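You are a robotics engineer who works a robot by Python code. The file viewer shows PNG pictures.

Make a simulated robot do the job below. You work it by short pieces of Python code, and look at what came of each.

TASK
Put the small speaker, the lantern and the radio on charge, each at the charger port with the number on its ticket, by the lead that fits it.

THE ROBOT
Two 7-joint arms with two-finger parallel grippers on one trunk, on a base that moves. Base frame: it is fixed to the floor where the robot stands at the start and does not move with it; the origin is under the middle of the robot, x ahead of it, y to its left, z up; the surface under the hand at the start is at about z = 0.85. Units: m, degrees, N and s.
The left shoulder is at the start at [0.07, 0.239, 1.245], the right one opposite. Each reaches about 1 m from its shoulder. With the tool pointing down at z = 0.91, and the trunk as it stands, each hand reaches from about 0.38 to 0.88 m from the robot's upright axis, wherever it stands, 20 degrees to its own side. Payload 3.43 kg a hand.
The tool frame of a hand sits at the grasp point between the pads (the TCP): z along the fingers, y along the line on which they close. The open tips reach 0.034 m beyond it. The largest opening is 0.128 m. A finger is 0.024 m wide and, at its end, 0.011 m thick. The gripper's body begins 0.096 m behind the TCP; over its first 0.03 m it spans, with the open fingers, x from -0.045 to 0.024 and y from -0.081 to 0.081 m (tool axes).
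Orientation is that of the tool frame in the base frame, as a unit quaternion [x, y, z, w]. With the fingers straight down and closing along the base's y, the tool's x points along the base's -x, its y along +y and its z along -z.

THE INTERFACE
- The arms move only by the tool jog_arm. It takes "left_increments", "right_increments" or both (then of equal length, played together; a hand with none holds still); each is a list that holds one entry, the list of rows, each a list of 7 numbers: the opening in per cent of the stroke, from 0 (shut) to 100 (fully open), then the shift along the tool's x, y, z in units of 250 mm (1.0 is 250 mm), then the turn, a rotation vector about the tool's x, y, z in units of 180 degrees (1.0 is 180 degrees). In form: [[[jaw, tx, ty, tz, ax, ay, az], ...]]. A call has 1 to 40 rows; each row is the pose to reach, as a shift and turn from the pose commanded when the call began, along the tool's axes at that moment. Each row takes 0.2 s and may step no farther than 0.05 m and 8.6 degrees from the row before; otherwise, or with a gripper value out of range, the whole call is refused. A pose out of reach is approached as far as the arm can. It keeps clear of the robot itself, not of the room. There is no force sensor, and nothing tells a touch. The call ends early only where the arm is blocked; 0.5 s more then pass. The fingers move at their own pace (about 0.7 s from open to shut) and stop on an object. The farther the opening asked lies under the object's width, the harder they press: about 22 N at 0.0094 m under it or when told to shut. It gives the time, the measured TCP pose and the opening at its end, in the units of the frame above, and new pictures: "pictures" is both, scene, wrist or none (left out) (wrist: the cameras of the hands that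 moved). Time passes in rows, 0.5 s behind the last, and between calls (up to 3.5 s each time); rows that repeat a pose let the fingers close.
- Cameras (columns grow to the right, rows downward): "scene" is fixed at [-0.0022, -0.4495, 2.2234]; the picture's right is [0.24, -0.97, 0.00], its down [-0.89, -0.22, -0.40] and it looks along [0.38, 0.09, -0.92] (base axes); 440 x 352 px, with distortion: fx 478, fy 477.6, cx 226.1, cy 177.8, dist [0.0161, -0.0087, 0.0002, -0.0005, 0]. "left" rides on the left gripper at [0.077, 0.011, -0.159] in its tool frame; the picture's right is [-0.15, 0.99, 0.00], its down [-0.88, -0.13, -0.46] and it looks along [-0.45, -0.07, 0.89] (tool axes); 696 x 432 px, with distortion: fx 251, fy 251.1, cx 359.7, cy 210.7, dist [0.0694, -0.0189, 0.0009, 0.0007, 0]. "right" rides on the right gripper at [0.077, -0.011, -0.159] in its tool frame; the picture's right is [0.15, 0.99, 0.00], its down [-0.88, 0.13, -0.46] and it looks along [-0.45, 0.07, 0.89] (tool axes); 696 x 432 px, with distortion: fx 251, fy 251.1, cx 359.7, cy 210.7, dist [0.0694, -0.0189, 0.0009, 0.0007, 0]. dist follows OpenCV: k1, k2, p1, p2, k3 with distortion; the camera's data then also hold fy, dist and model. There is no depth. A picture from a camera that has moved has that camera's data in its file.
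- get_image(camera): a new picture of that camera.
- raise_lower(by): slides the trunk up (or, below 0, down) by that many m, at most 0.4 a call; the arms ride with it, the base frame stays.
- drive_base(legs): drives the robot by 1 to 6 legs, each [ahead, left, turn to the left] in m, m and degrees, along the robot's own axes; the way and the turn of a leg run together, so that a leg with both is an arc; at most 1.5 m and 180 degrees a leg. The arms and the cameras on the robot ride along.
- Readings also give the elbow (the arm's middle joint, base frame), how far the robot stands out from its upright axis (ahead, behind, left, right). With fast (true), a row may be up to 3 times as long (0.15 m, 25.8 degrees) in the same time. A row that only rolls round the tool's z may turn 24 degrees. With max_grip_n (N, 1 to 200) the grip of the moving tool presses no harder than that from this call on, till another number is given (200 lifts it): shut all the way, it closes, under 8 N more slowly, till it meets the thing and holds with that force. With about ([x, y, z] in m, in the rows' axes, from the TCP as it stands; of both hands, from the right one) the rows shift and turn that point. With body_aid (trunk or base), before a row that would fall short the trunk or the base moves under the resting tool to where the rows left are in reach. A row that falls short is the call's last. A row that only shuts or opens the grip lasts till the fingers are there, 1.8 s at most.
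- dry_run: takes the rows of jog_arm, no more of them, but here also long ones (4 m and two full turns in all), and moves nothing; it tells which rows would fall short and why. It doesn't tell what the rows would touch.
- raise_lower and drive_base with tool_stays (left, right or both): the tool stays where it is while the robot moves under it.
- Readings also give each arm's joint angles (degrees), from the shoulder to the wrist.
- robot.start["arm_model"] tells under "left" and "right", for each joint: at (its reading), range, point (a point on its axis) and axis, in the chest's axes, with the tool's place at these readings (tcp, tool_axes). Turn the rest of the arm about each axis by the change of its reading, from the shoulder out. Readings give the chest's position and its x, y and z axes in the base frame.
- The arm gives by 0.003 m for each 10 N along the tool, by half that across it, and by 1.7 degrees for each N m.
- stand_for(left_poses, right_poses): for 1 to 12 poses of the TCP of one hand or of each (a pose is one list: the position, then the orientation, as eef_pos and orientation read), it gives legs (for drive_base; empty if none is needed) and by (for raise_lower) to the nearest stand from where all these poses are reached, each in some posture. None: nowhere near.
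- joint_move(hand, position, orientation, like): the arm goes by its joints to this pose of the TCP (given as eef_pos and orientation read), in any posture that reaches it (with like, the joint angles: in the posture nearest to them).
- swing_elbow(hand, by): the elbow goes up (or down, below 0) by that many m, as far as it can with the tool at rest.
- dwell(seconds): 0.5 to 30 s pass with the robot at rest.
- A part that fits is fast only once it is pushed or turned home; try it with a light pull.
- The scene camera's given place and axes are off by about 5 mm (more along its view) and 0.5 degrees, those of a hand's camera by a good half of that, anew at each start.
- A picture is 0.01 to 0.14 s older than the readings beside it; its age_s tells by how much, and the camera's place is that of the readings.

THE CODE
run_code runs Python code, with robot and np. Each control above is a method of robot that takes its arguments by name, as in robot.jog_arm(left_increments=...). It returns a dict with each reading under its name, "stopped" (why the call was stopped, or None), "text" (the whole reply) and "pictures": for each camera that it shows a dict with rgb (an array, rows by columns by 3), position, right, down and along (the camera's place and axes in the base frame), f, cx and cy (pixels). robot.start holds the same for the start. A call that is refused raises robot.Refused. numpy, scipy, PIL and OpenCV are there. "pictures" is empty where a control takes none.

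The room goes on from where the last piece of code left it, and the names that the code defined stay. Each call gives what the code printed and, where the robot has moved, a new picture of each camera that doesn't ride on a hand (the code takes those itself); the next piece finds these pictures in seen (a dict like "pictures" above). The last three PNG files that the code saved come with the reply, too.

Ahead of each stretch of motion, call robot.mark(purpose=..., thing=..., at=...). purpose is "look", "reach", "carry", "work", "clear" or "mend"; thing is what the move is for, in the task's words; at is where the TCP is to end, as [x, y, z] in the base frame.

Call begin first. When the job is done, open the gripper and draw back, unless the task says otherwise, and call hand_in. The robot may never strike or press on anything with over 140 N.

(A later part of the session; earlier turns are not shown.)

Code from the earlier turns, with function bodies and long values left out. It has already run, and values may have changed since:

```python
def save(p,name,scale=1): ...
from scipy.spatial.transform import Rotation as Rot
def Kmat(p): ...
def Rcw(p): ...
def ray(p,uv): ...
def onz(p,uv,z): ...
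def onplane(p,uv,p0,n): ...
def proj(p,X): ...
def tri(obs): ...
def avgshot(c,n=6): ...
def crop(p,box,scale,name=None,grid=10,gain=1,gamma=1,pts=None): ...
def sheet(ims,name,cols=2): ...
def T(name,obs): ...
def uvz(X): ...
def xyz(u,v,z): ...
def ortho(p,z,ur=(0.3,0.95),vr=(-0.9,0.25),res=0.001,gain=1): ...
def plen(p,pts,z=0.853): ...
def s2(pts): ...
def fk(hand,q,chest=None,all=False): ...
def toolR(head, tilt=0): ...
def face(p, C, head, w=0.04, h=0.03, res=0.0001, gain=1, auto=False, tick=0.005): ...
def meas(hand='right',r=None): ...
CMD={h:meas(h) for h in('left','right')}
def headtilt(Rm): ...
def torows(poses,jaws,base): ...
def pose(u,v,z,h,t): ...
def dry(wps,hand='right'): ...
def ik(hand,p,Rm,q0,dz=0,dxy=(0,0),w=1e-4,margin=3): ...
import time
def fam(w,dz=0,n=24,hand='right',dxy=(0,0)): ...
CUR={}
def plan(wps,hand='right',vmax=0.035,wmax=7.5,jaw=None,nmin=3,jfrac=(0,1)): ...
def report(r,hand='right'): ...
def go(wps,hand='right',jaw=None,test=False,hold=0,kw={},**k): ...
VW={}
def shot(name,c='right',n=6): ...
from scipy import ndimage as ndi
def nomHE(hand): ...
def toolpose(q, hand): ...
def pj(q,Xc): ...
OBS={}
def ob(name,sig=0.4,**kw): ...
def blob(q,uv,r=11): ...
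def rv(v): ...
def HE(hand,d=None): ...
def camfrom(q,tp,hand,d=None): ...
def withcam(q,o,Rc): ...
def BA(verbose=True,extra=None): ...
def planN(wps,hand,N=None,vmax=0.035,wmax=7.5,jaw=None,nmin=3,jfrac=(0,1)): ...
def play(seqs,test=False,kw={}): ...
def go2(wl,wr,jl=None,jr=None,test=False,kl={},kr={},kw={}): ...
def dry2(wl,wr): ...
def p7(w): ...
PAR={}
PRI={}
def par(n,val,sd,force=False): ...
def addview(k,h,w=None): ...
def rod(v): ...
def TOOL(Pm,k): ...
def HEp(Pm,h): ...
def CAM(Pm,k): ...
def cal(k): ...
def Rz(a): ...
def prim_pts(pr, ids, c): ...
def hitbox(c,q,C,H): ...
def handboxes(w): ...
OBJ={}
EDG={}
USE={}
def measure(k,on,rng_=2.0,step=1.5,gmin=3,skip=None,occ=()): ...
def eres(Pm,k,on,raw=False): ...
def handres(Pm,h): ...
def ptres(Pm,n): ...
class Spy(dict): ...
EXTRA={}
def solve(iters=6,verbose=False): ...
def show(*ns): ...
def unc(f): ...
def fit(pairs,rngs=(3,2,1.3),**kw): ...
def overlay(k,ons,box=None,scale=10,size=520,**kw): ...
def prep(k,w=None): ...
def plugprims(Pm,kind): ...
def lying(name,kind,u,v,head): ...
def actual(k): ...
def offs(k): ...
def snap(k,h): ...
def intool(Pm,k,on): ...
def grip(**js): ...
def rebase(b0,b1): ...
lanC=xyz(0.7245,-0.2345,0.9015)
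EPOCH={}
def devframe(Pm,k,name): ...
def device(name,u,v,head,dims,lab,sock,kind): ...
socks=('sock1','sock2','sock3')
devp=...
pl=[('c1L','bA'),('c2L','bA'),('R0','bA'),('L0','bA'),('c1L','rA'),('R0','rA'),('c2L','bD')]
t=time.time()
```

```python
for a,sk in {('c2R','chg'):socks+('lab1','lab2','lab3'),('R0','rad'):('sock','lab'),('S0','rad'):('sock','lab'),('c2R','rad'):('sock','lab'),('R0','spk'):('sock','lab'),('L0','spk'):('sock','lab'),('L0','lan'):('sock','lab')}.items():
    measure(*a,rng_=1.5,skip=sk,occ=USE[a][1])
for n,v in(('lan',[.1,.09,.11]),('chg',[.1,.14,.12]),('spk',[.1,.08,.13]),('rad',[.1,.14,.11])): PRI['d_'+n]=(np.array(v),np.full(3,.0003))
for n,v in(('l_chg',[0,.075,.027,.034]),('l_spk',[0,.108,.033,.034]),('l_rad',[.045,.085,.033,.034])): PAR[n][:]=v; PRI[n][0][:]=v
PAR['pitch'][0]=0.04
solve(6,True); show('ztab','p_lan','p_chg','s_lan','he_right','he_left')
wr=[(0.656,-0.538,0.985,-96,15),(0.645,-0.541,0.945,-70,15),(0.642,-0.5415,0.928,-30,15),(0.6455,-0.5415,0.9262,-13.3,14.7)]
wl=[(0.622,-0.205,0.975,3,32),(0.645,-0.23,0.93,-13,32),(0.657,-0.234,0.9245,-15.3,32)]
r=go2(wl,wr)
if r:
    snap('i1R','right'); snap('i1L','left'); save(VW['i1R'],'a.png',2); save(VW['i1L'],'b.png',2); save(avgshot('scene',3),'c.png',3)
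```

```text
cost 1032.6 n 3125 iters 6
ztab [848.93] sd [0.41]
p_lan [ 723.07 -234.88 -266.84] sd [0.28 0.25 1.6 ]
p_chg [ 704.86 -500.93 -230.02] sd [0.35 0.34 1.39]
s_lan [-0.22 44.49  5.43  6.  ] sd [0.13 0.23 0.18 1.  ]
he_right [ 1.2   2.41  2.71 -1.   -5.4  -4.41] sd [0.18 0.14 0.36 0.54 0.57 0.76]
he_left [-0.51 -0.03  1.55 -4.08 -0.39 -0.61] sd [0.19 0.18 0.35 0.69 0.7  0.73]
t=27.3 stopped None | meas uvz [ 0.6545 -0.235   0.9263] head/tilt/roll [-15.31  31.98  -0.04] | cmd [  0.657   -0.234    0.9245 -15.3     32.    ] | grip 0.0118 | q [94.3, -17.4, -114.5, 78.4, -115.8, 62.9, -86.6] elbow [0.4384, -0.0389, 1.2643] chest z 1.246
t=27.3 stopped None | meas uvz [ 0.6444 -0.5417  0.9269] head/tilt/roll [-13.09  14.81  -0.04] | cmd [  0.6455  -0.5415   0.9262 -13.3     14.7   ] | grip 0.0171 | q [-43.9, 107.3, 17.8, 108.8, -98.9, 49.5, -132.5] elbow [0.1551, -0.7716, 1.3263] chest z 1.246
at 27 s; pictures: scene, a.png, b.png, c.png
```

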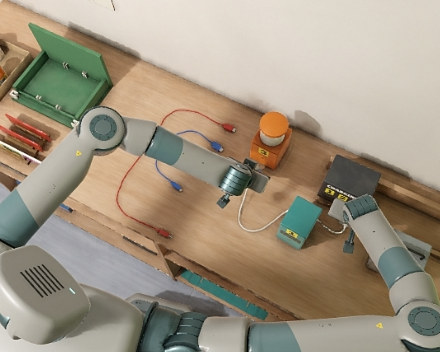

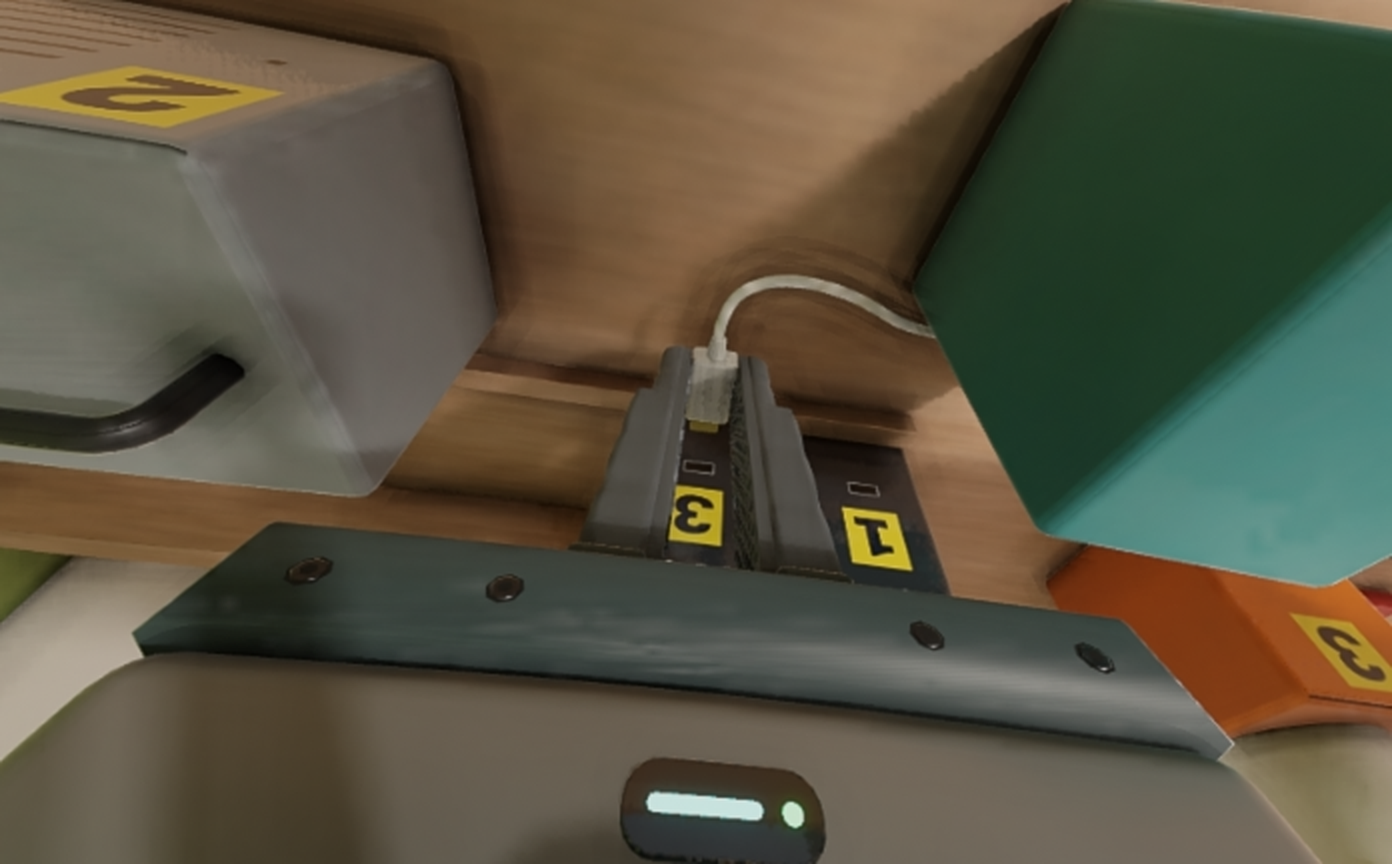

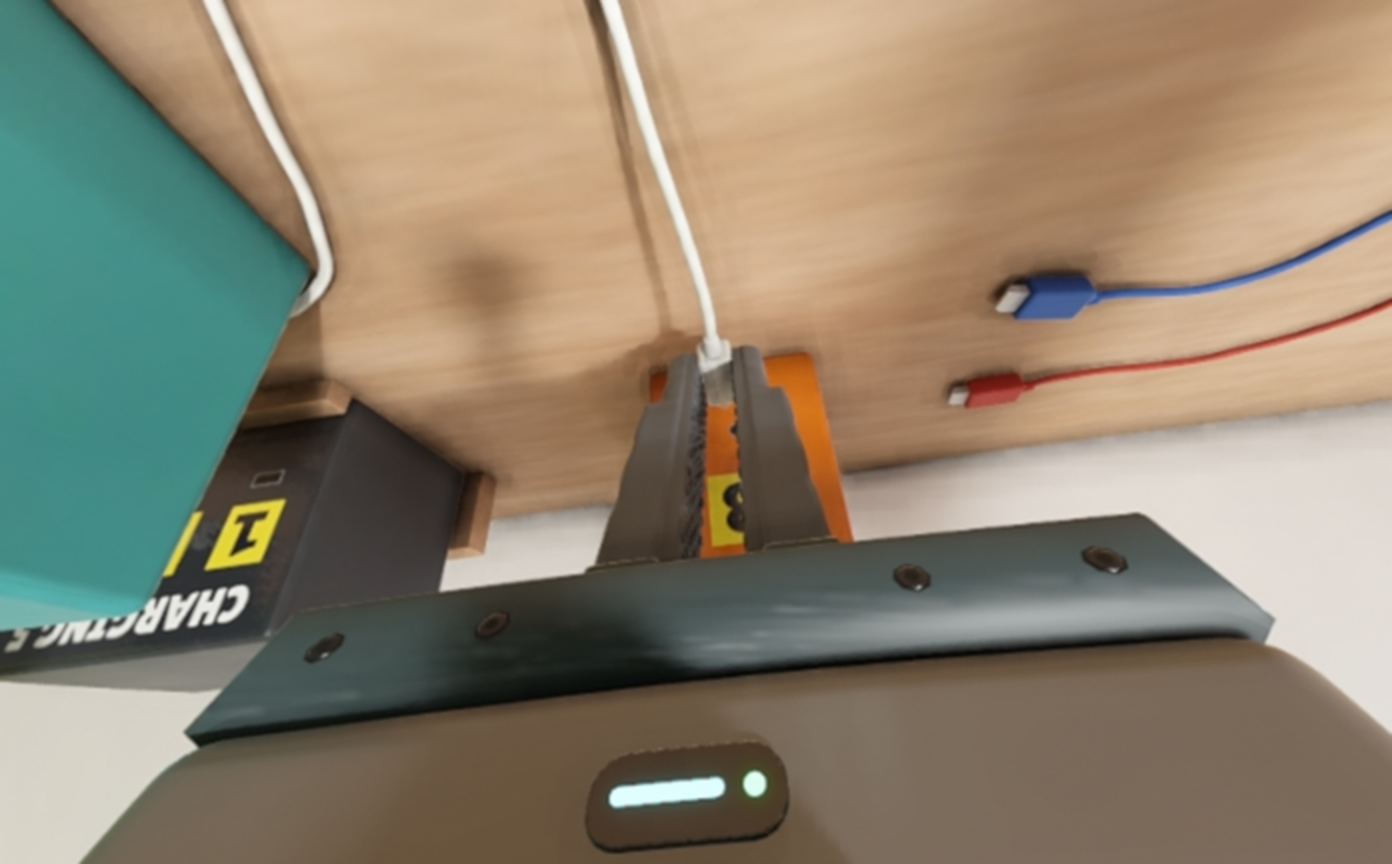

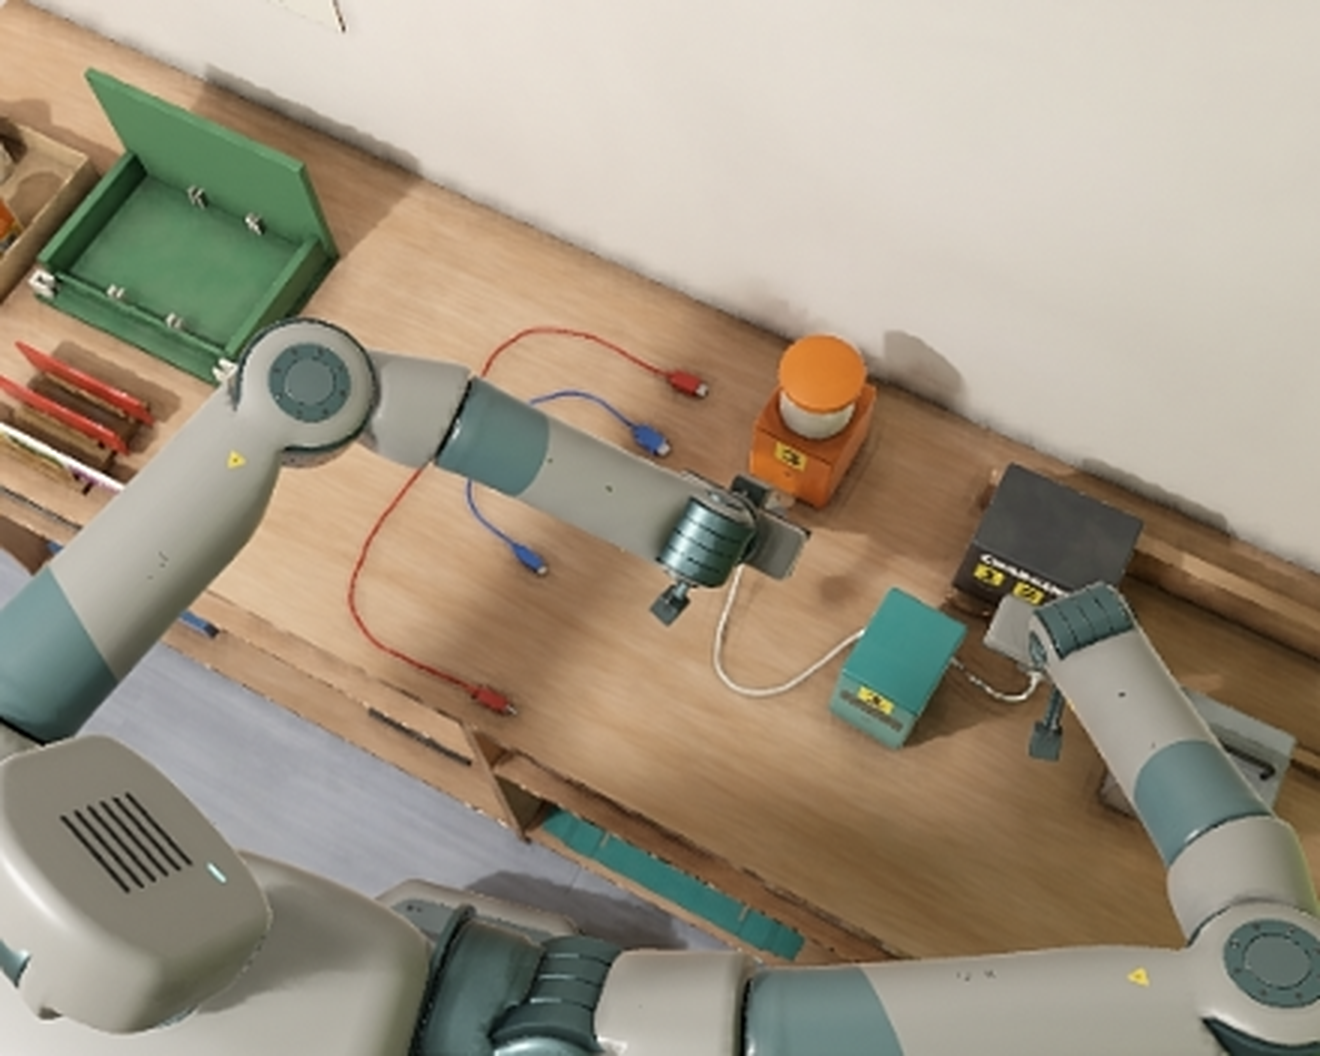

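```python
def held(name,kind,k0,on0):
    t,Rt=TOOL(PAR,k0); O,Ro,_=OBJ[on0](PAR,k0); p0=Rt.T@(O-t); R0_=Rt.T@Ro
    tl=np.radians(headtilt(Rt)[1]); Rn=np.array([[-np.cos(tl),0,-np.sin(tl)],[0,1,0],[np.sin(tl),0,-np.cos(tl)]])
    par('h_'+name,[p0[0],0,p0[2],0,0,0],[.003,.0003,.003,.005,.02,.006],True)
    def f(Pm,k):
        t,Rt=TOOL(Pm,k); d=Pm[EPOCH.get((k,name),'h_'+name)]; return t+Rt@d[:3],Rt@Rn@rod(d[3:]),plugprims(Pm,kind)
    OBJ[name]=f
    def tie(Pm):
        O1,R1,_=f(Pm,k0); O0,R0,_=OBJ[on0](Pm,k0); e=R0.T@(O1-O0); return np.array([e[0]/0.0004,e[2]/0.00015,(R0.T@R1)[2,0]/0.006])
    EXTRA['tie_'+name]=tie
held('hwA','A','wA3','wA'); held('hwD','B','wD2','wD')
a,b=VW['i1R'],VW['i1L']
sheet([overlay('i1R',['hwA','chg'],(325,165,385,280),8,gain=1.8),crop(a,(325,165,385,280),8,None,10,gain=1.8),overlay('i1L',['hwD','lan'],(335,165,395,280),8,gain=1.3),crop(b,(335,165,395,280),8,None,10,gain=1.3)],'a.png',4)
sheet([face(cal('i1R'),xyz(0.705,-0.5409,0.905),-13.2,0.04,0.06,0.00008,gain=2.5),face(cal('i1R'),xyz(0.705,-0.4609,0.905),-13.2,0.04,0.06,0.00008,gain=2.5),face(cal('i1L'),xyz(0.705,-0.4609,0.905),-13.2,0.04,0.06,0.00008,gain=1.5)],'b.png',3)
sheet([overlay('i1R',['rad'],(0,0,260,260),3),overlay('i1L',['chg','spk'],(0,100,260,360),3),face(cal('i1R'),xyz(0.5715,-0.670,0.91),-12.8,0.06,0.078,0.0001,gain=1.5),overlay('i1R',['spk','chg'],(400,0,696,300),2)],'c.png',2)
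```

```text
at 27 s; pictures: a.png, b.png, c.png
```

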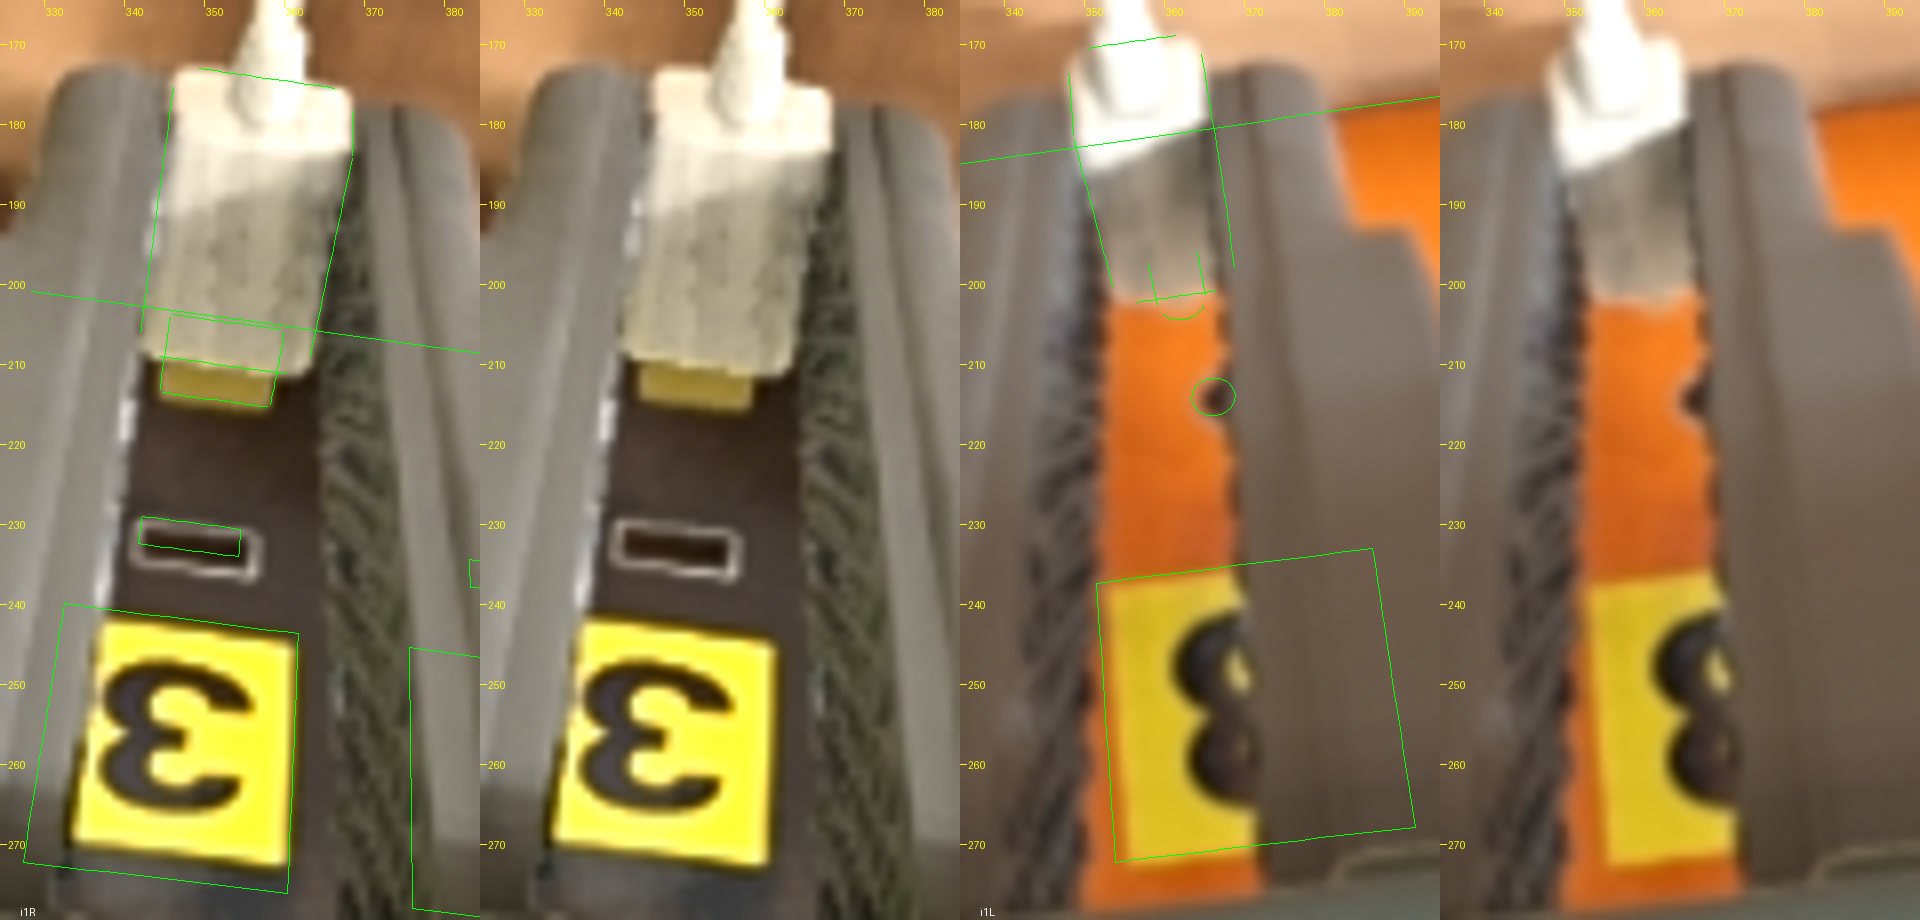

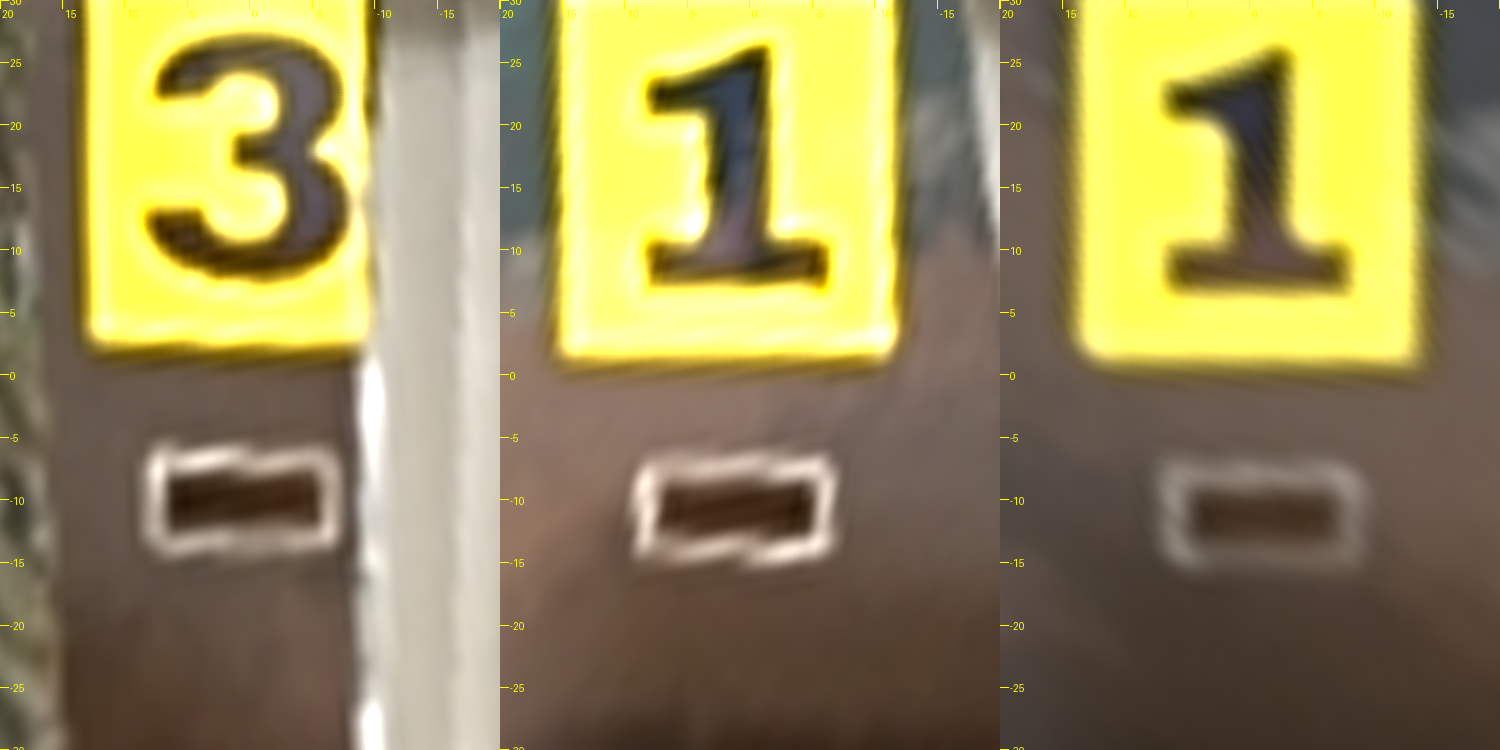

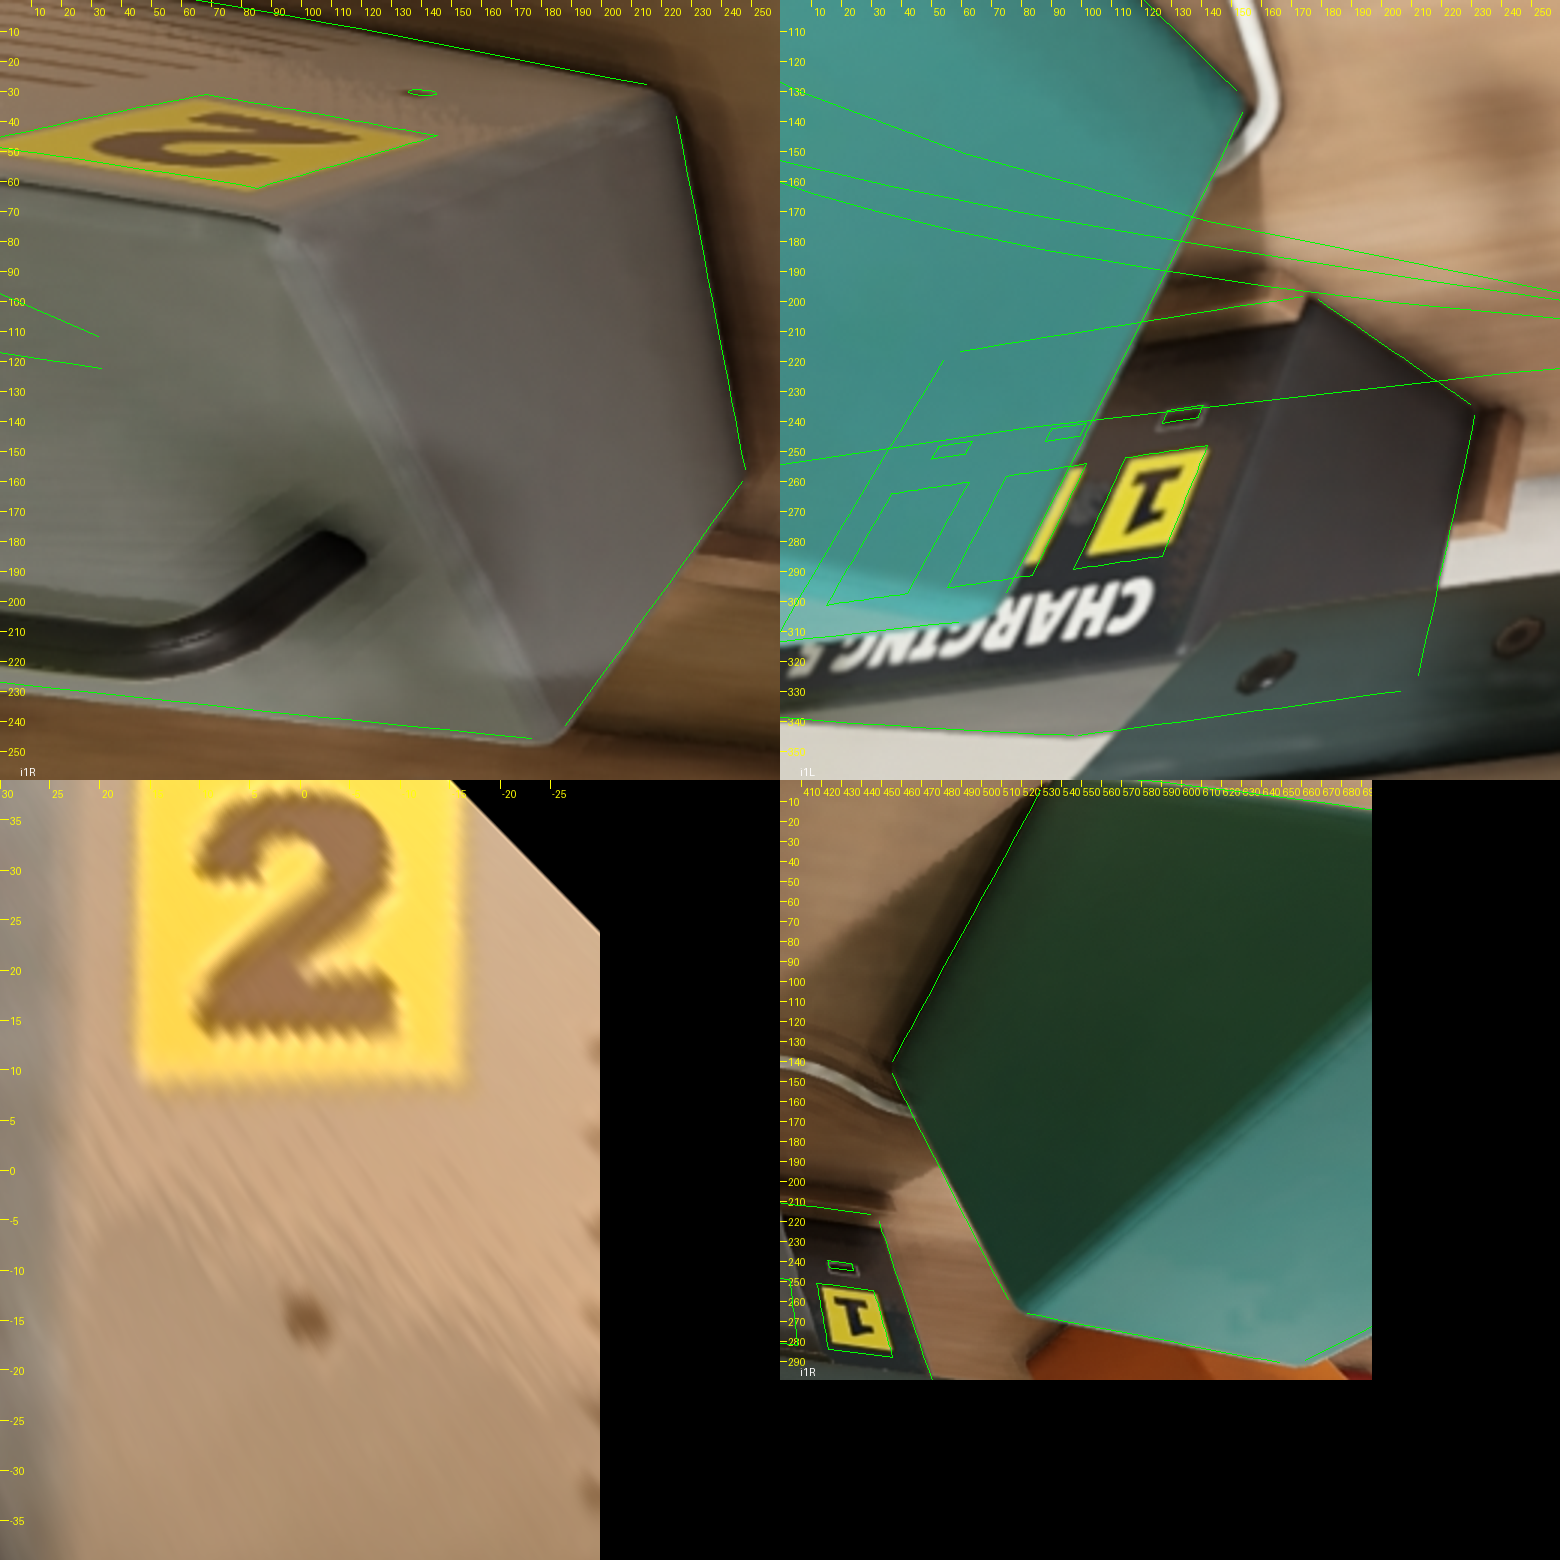

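```python
import inspect
_pj0=pj
def pj(q,Xc):
    x=Xc[...,0]/Xc[...,2]; y=Xc[...,1]/Xc[...,2]; k1,k2,p1,p2,k3=q['dist']; r2=np.minimum(x*x+y*y,3.2); a=1+k1*r2+k2*r2*r2
    return np.stack([q['f']*(x*a+2*p1*x*y+p2*(r2+2*x*x))+q['cx'],q['fy']*(y*a+p1*(r2+2*y*y)+2*p2*x*y)+q['cy']],-1)
_measure0=measure
RIDGE={'chg'}
def measure(k,on,rng_=2.0,**kw):
    _measure0(k,on,rng_=rng_,**kw)
    if on in RIDGE:
        q=VW[k]; o,Rc=CAM(PAR,k); O,Ro,prs=OBJ[on](PAR,k); c=Ro.T@(o-O)
        for pn in [n for n in EDG[k,on] if n.startswith('sock')]:
            ids,m,nr,sg=EDG[k,on][pn]; p=pj(q,(O+prim_pts(prs[pn],ids,c)[0]@Ro.T-o)@Rc); rg=min(rng_,1.8); ss=np.arange(-rg-.25,rg+.26,.125); tg=np.c_[nr[:,1],-nr[:,0]]; pr=0
            for a in(-.7,0,.7):
                G=p[:,None]+ss[None,:,None]*nr[:,None]+a*tg[:,None]; pr=pr+sum(ndi.map_coordinates(q['spl'][ch],[G[...,1],G[...,0]],order=3,prefilter=False) for ch in range(3))
            i=pr.argmax(1); ok=(i>0)&(i<len(ss)-1)
            EDG[k,on][pn]=(ids[ok],(p+ss[i][:,None]*nr)[ok],nr[ok],np.full(ok.sum(),.35))
            if not ok.any(): del EDG[k,on][pn]
def setp(n,v): PAR[n][:]=v; PRI[n][0][:]=v
setp('l_chg',[0,.073,.027,.031]); setp('s_chg',[0,.045,.0137,.0065]); PRI['s_chg'][1][0]=0.0002
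PRI['s_lan'][1][0]=0.0002; PRI['s_rad'][1][0]=0.0002; PRI['s_spk'][1][0]=0.0002
CB=(('body',6),('body',7))
USE['i1R','chg']=(CB,('spk','hwA','rad')); USE['i1L','chg']=(CB,('spk',)); USE['i1R','rad']=((),()); USE['i1R','spk']=((),()); USE['i1L','spk']=((),()); USE['i1L','lan']=((),('hwD',)); USE['i1L','hwD']=((('tip',0),('tip',1)),())
pairs=[('i1R','chg'),('i1L','chg'),('i1R','rad'),('i1R','spk'),('i1L','spk'),('i1L','lan'),('i1R','hwA'),('i1L','hwD'),('i1L','bA'),('i1L','rA')]
fit(pairs,(3,2,1.5,1.2))
def sockpos(Pm,dev,port=None,k=None):
    O,Ro=devframe(Pm,k,dev); y=Pm['l_'+dev][0]+Pm['s_'+dev][0]+((2-port)*Pm['pitch'][0] if port else 0); return O+Ro@np.array([0,y,Pm['s_'+dev][1]]),Ro
def rel(k,hn,dev,port=None):
    # the plug's shoulder in the socket's frame (x in, y left, z up) and its roll, pitch, yaw there
    def f(Pm):
        O,Ro,_=OBJ[hn](Pm,k); S_,Rs=sockpos(Pm,dev,port,k); return np.r_[Rs.T@(O-S_)*1e3,np.degrees(Rot.from_matrix(Rs.T@Ro).as_rotvec())]
    r,sd=unc(f); print(k,hn,'in',dev,port,'mm/deg',np.round(r,2),'sd',np.round(sd,2)); return r
show('he_right','he_left','ztab','decal','pitch','p_chg','l_chg','s_chg','p_lan','l_lan','s_lan','p_rad','l_rad','s_rad','p_spk','h_hwA','h_hwD','dA','dB','dp_i1R','dp_i1L','p_bA','p_rA')
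rel('i1R','hwA','chg',3); rel('i1L','hwD','lan')
for k in('i1R','i1L'): print(k,actual(k),offs(k))
sheet([overlay('i1R',['hwA','chg'],(325,165,385,280),8,gain=1.8),overlay('i1R',['chg'],(405,200,475,300),8,gain=1.8),overlay('i1L',['hwD','lan'],(315,165,435,280),7,gain=1.3)],'a.png',3)
```

```text
cost 1296.3 n 3870 iters 4
{('i1R', 'chg'): (113, 0.12), ('i1L', 'chg'): (142, 0.07), ('i1R', 'rad'): (170, 0.08), ('i1R', 'spk'): (82, 0.22), ('i1L', 'spk'): (49, 0.18), ('i1L', 'lan'): (32, 0.22), ('i1R', 'hwA'): (26, 0.15), ('i1L', 'hwD'): (10, 0.38), ('i1L', 'bA'): (65, 0.11), ('i1L', 'rA'): (50, 0.17)}
he_right [ 0.93  2.54  2.75 -0.9  -4.14 -3.99] sd [0.16 0.13 0.33 0.48 0.51 0.7 ]
he_left [-0.74 -0.31  1.61 -5.43  0.43 -0.96] sd [0.17 0.16 0.33 0.61 0.59 0.67]
ztab [849.04] sd [0.38]
decal [0.24] sd [0.11]
pitch [40.73] sd [0.05]
p_chg [ 704.86 -500.43 -232.91] sd [0.3  0.28 1.13]
l_chg [-0.2  72.2  26.06 29.57] sd [0.09 0.11 0.11 0.1 ]
s_chg [-0.41 44.79 14.57  6.36] sd [0.12 0.12 0.3  0.13]
p_lan [ 722.94 -234.68 -265.82] sd [0.24 0.22 1.5 ]
l_lan [ 0.31 84.97 33.03 33.67] sd [0.08 0.12 0.08 0.1 ]
s_lan [-0.14 44.73  5.42  6.  ] sd [0.11 0.19 0.18 1.  ]
p_rad [ 572.46 -713.88 -223.26] sd [0.38 0.4  1.22]
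l_rad [44.09 85.58 32.46 33.26] sd [0.4  0.39 0.17 0.17]
s_rad [-0.28 44.36  5.13  4.  ] sd [0.17 0.53 0.39 1.  ]
p_spk [ 525.38 -416.37 -310.82] sd [0.22 0.23 1.02]
h_hwA [-18.18  -0.1   36.92   0.25 -19.91  -0.59] sd [0.22 0.15 0.42 4.92 8.87 5.75]
h_hwD [-11.92  -0.07  42.78  -0.16   2.61   0.17] sd [0.29 0.19 0.47 4.99 5.91 5.34]
dA [30.49 18.05 12.1   7.62 12.32  4.32] sd [0.12 0.06 0.16 0.12 0.13 0.19]
dB [30.49 13.12 12.42  8.11  5.5   5.5 ] sd [0.19 0.07 0.17 0.22 0.   0.  ]
dp_i1R [-0.2  -0.15 -0.93  1.82  0.86 -0.87] sd [0.31 0.3  0.2  0.6  0.67 0.55]
dp_i1L [-0.1  -1.6  -0.33  1.72  0.74  1.53] sd [0.28 0.22 0.21 0.61 0.64 0.63]
p_bA [ 704.88  -93.94 4243.74] sd [0.25 0.25 5.07]
p_rA [ 786.37  -96.74 4483.76] sd [ 0.34  0.3  11.11]
i1R hwA in chg 3 mm/deg [-34.02   0.22   0.52   0.09  -1.24   0.14] sd [0.27 0.2  0.25 0.28 0.51 0.34]
i1L hwD in lan None mm/deg [-35.22  -2.94   2.33   0.05   0.14   0.03] sd [0.4  0.23 0.28 0.29 0.34 0.32]
i1R [  0.6443  -0.5423   0.9254 -13.1713  14.7557   0.0716] [-0.0012 -0.0008 -0.0008  0.1287  0.0557]
i1L [  0.6549  -0.236    0.9261 -15.2111  31.9033   0.0592] [-0.0021 -0.002   0.0016  0.0889 -0.0967]
at 27 s; pictures: none, as the robot has not moved
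```

View /workdir/runs/start0/a.png

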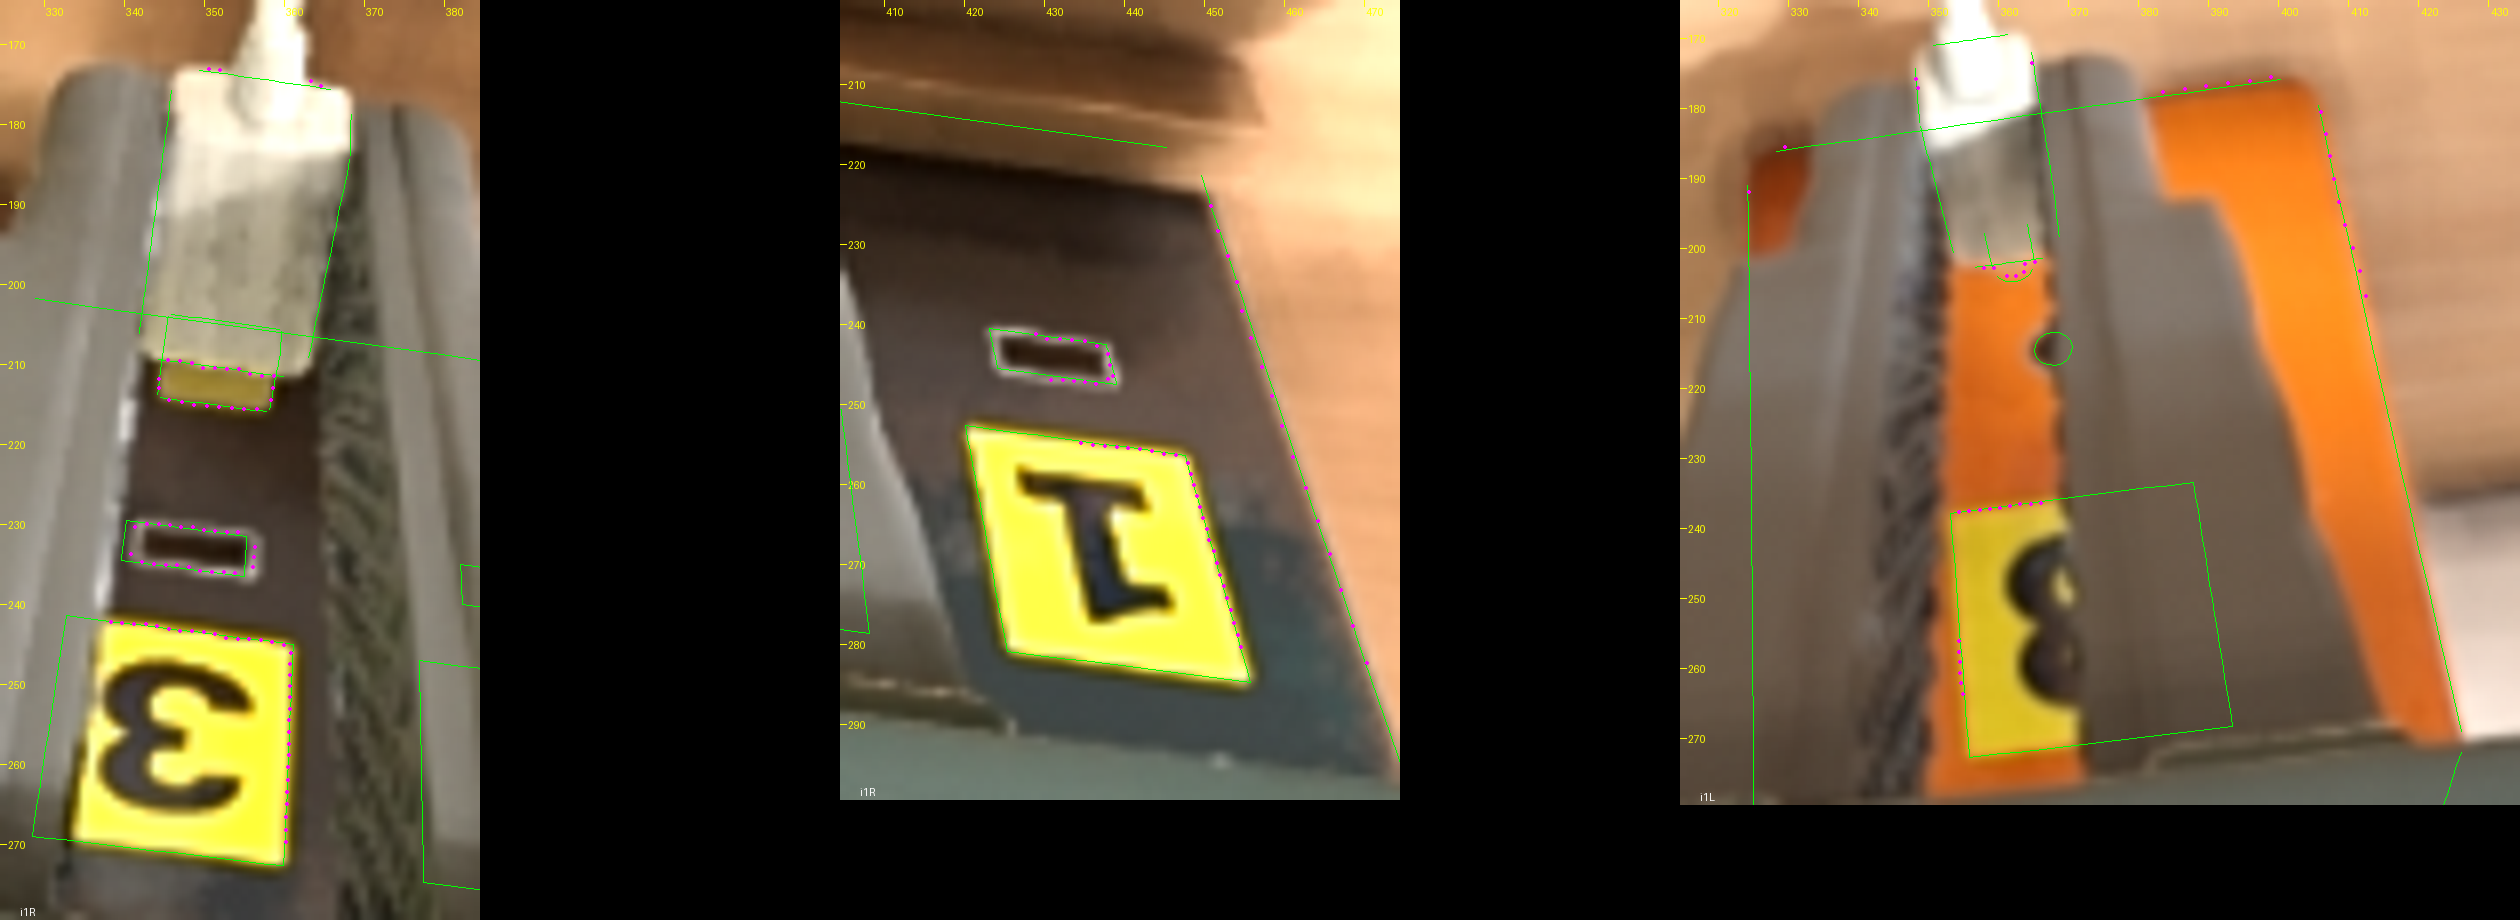

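```python
par('ppitch',0.040,0.0005)
def device_fn(name,kind):
    def f(Pm,k):
        D,W,H=Pm['d_'+name]; ly,lz,lw,lh=Pm['l_'+name]; sy,sz,sw,sh=Pm['s_'+name]; e=-Pm['decal'][0]
        pr={'body':('box',[D/2,0,H/2],[D/2,W/2,H/2],Pm['bevD'][0])}
        if kind=='chg':
            for i in(1,2,3):
                pr['lab%d'%i]=('rect',np.array([e,ly+(2-i)*Pm['pitch'][0],lz]),lw/2,lh/2); pr['sock%d'%i]=('rect',np.array([e,ly+sy+(2-i)*Pm['ppitch'][0],sz]),sw/2,sh/2)
            pr['_batten']=('box',[-.011,-.2,.006],[.008,.3,.008],0); pr['_batten2']=('box',[D+.012,-.2,.02],[.01,.3,.02],0)
        return (*devframe(Pm,k,name),pr)
    return f
OBJ['chg']=device_fn('chg','chg')
def sockpos(Pm,dev,port=None,k=None):
    O,Ro=devframe(Pm,k,dev); y=Pm['l_'+dev][0]+Pm['s_'+dev][0]+((2-port)*Pm['ppitch'][0] if port else 0); return O+Ro@np.array([0,y,Pm['s_'+dev][1]]),Ro
def handboxes(w):
    o=[([0,0,-0.125],[0.0235,0.1,0.029]),([0,0,-0.094],[0.0135,w/2+0.026,0.004])]
    for s in(-1,1):
        o+=[([0,s*(w/2+.0055),0.021],[0.0125,.006,0.0135]),([0,s*(w/2+.008),-0.01],[0.0125,.0085,0.019]),([0,s*(w/2+.009),-0.06],[0.0125,.0095,0.036])]
    return o
def mktie(name,k0,on0,sp=0.003):
    f=OBJ[name]
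    def tie(Pm):
        O1,R1,_=f(Pm,k0); O0,R0,_=OBJ[on0](Pm,k0); e=R0.T@(O1-O0); return np.array([e[0]/0.0003,e[2]/0.00012,(R0.T@R1)[2,0]/sp])
    EXTRA['tie_'+name]=tie
mktie('hwA','wA3','wA'); mktie('hwD','wD2','wD')
PAR['s_chg'][0]=0
fit(pairs,(2,1.5,1.2))
show('he_right','he_left','ztab','decal','pitch','ppitch','p_chg','l_chg','s_chg','p_lan','l_lan','s_lan','h_hwA','h_hwD','dA','dB','dp_i1R','dp_i1L')
rel('i1R','hwA','chg',3); rel('i1L','hwD','lan')
for k in('i1R','i1L'): print(k,actual(k),offs(k))
sheet([overlay('i1R',['hwA','chg'],(325,165,475,300),6,gain=1.8),overlay('i1L',['hwD','lan'],(315,165,435,280),7,gain=1.3)],'a.png',2)
```

```text
cost 1314.3 n 3983 iters 4
{('i1R', 'chg'): (191, 0.08), ('i1L', 'chg'): (143, 0.11), ('i1R', 'rad'): (182, 0.08), ('i1R', 'spk'): (82, 0.24), ('i1L', 'spk'): (55, 0.18), ('i1L', 'lan'): (49, 0.19), ('i1R', 'hwA'): (26, 0.21), ('i1L', 'hwD'): (10, 0.5), ('i1L', 'bA'): (64, 0.12), ('i1L', 'rA'): (50, 0.17)}
he_right [ 0.95  2.57  2.75 -0.74 -4.24 -3.87] sd [0.16 0.13 0.33 0.48 0.5  0.69]
he_left [-0.71 -0.34  1.61 -5.5   0.31 -1.  ] sd [0.17 0.16 0.33 0.61 0.59 0.67]
ztab [849.03] sd [0.38]
decal [0.34] sd [0.1]
pitch [40.8] sd [0.05]
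ppitch [39.95] sd [0.1]
p_chg [ 704.9  -500.4  -234.47] sd [0.3  0.28 1.04]
l_chg [-0.18 72.25 25.9  29.44] sd [0.09 0.1  0.07 0.07]
s_chg [-0.02 44.9  13.9   6.44] sd [0.09 0.12 0.18 0.12]
p_lan [ 722.98 -234.69 -265.86] sd [0.24 0.21 1.47]
l_lan [ 0.32 85.04 33.03 33.66] sd [0.07 0.12 0.08 0.1 ]
s_lan [-0.13 44.8   5.42  6.  ] sd [0.11 0.19 0.18 1.  ]
h_hwA [-18.11  -0.1   36.9    0.3   -1.84  -0.71] sd [0.21 0.15 0.4  4.92 3.26 5.78]
h_hwD [-11.76  -0.08  42.68  -0.17   0.79   0.28] sd [0.27 0.19 0.44 4.99 3.07 5.32]
dA [30.47 18.05 12.12  7.66 12.31  4.36] sd [0.12 0.06 0.16 0.12 0.13 0.19]
dB [30.5  13.11 12.43  8.1   5.5   5.5 ] sd [0.19 0.07 0.17 0.22 0.   0.  ]
dp_i1R [-0.23 -0.21 -0.91  1.52  0.76 -0.9 ] sd [0.31 0.3  0.2  0.57 0.66 0.55]
dp_i1L [-0.06 -1.59 -0.33  1.68  0.65  1.73] sd [0.27 0.22 0.2  0.6  0.63 0.62]
i1R hwA in chg 3 mm/deg [-34.07  -1.13   0.45   0.07  -0.21   0.22] sd [0.25 0.19 0.23 0.28 0.19 0.34]
i1L hwD in lan None mm/deg [-35.42  -2.93   2.28   0.05   0.03   0.05] sd [0.36 0.22 0.26 0.29 0.18 0.32]
i1R [  0.6443  -0.5423   0.9254 -13.1729  14.7653   0.0565] [-0.0012 -0.0008 -0.0008  0.1271  0.0653]
i1L [  0.655   -0.2359   0.9261 -15.1999  31.9092   0.0588] [-0.002  -0.0019  0.0016  0.1001 -0.0908]
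at 27 s; pictures: a.png
```

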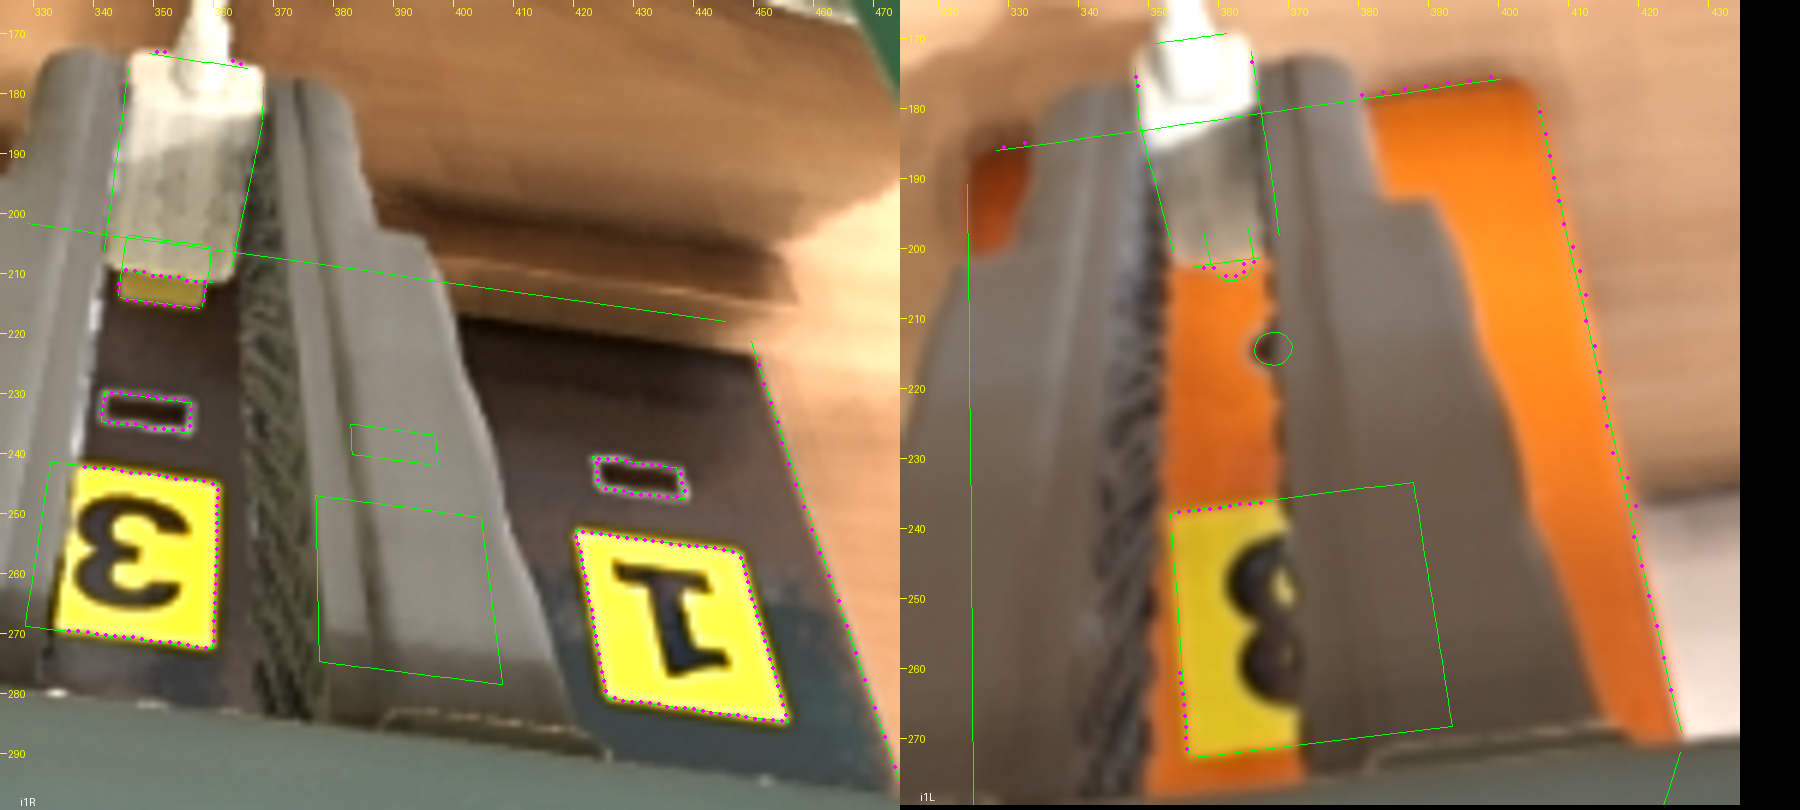

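```python
def tight(n,i,v,sd): PRI[n][0][i]=v; PRI[n][1][i]=sd
for n in('s_chg','s_lan','s_rad'): tight(n,1,0.045,0.00012)
tight('ppitch',0,0.04,0.00004)
for n in('dA','dB','dC','dJ'): tight(n,2,0.012,0.0001); tight(n,0,0.030,0.0003)
solve(5,True)
eR=rel('i1R','hwA','chg',3); eL=rel('i1L','hwD','lan')
def target(hand,dev,d,dh=0,dt=0,k=None):
    Ro=devframe(PAR,k,dev)[1]; w=CUR[hand].copy(); w[:3]+=uvz(Ro@np.array(d)*1e-3); w[3]+=dh; w[4]+=dt; return tuple(w)
robot.mark(purpose='work',thing='white lead, plugs into port 3 and the lantern',at=list(xyz(0.678,-0.5405,0.925)))
r=go2([target('left','lan',[-10.8-eL[0],-eL[1],-eL[2]])],[target('right','chg',[-10.0-eR[0],-eR[1],-eR[2]],dh=-0.2)],kl=dict(vmax=0.008),kr=dict(vmax=0.008))
snap('i2R','right'); snap('i2L','left')
for k,k2 in(('i1R','i2R'),('i1L','i2L')):
    for (kk,o),v in list(USE.items()):
        if kk==k: USE[k2,o]=v
pairs=[(k.replace('1','2'),o) for k,o in pairs]
fit(pairs,(2.5,1.5,1.2))
eR=rel('i2R','hwA','chg',3); eL=rel('i2L','hwD','lan')
for k in('i2R','i2L'): print(k,actual(k),offs(k))
sheet([overlay('i2R',['hwA','chg'],(325,185,385,245),12,gain=1.8),overlay('i2L',['hwD','lan'],(330,180,390,240),12,gain=1.3),crop(VW['i2R'],(325,185,385,245),12,gain=1.8),crop(VW['i2L'],(330,180,390,240),12,gain=1.3)],'a.png',2)
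```

```text
cost 1320.1 n 3983 iters 5
i1R hwA in chg 3 mm/deg [-34.17  -1.09   0.4    0.07  -0.21   0.23] sd [0.24 0.17 0.22 0.28 0.19 0.34]
i1L hwD in lan None mm/deg [-35.43  -2.93   2.12   0.04   0.03   0.04] sd [0.35 0.22 0.21 0.29 0.18 0.32]
t=28.9 stopped None | meas uvz [ 0.6789 -0.2321  0.9227] head/tilt/roll [-15.2   32.09  -0.05] | cmd [  0.6817  -0.2316   0.9224 -15.3     32.    ] | grip 0.0118 | q [93.2, -17.9, -114.6, 73.1, -114.5, 61.0, -91.1] elbow [0.4348, -0.0436, 1.255] chest z 1.246
t=28.9 stopped None | meas uvz [ 0.6685 -0.5394  0.9274] head/tilt/roll [-13.21  14.81  -0.02] | cmd [  0.6697  -0.5402   0.9258 -13.5     14.7   ] | grip 0.0171 | q [-47.8, 111.0, 19.7, 104.5, -95.1, 46.7, -134.6] elbow [0.1801, -0.7592, 1.3333] chest z 1.246
cost 1567.5 n 4805 iters 4
{('i2R', 'chg'): (175, 0.11), ('i2L', 'chg'): (243, 0.12), ('i2R', 'rad'): (60, 0.11), ('i2R', 'spk'): (64, 0.19), ('i2L', 'spk'): (38, 0.08), ('i2L', 'lan'): (73, 0.14), ('i2R', 'hwA'): (27, 0.19), ('i2L', 'hwD'): (9, 0.27), ('i2L', 'bA'): (76, 0.22), ('i2L', 'rA'): (57, 0.2)}
i2R hwA in chg 3 mm/deg [-9.73  0.2   0.53  0.04 -2.81  0.2 ] sd [0.23 0.14 0.22 0.28 0.53 0.32]
i2L hwD in lan None mm/deg [-10.8    0.79  -1.16  -0.03  -0.02   0.08] sd [0.32 0.19 0.2  0.29 0.18 0.29]
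i2R [  0.6685  -0.5405   0.9257 -13.1846  14.7594   0.0285] [-0.0011 -0.0003 -0.0001  0.3154  0.0594]
i2L [  0.6797  -0.2325   0.9229 -15.1712  31.9864   0.0078] [-0.002  -0.0009  0.0006  0.1288 -0.0136]
at 29 s; pictures: scene, a.png
```

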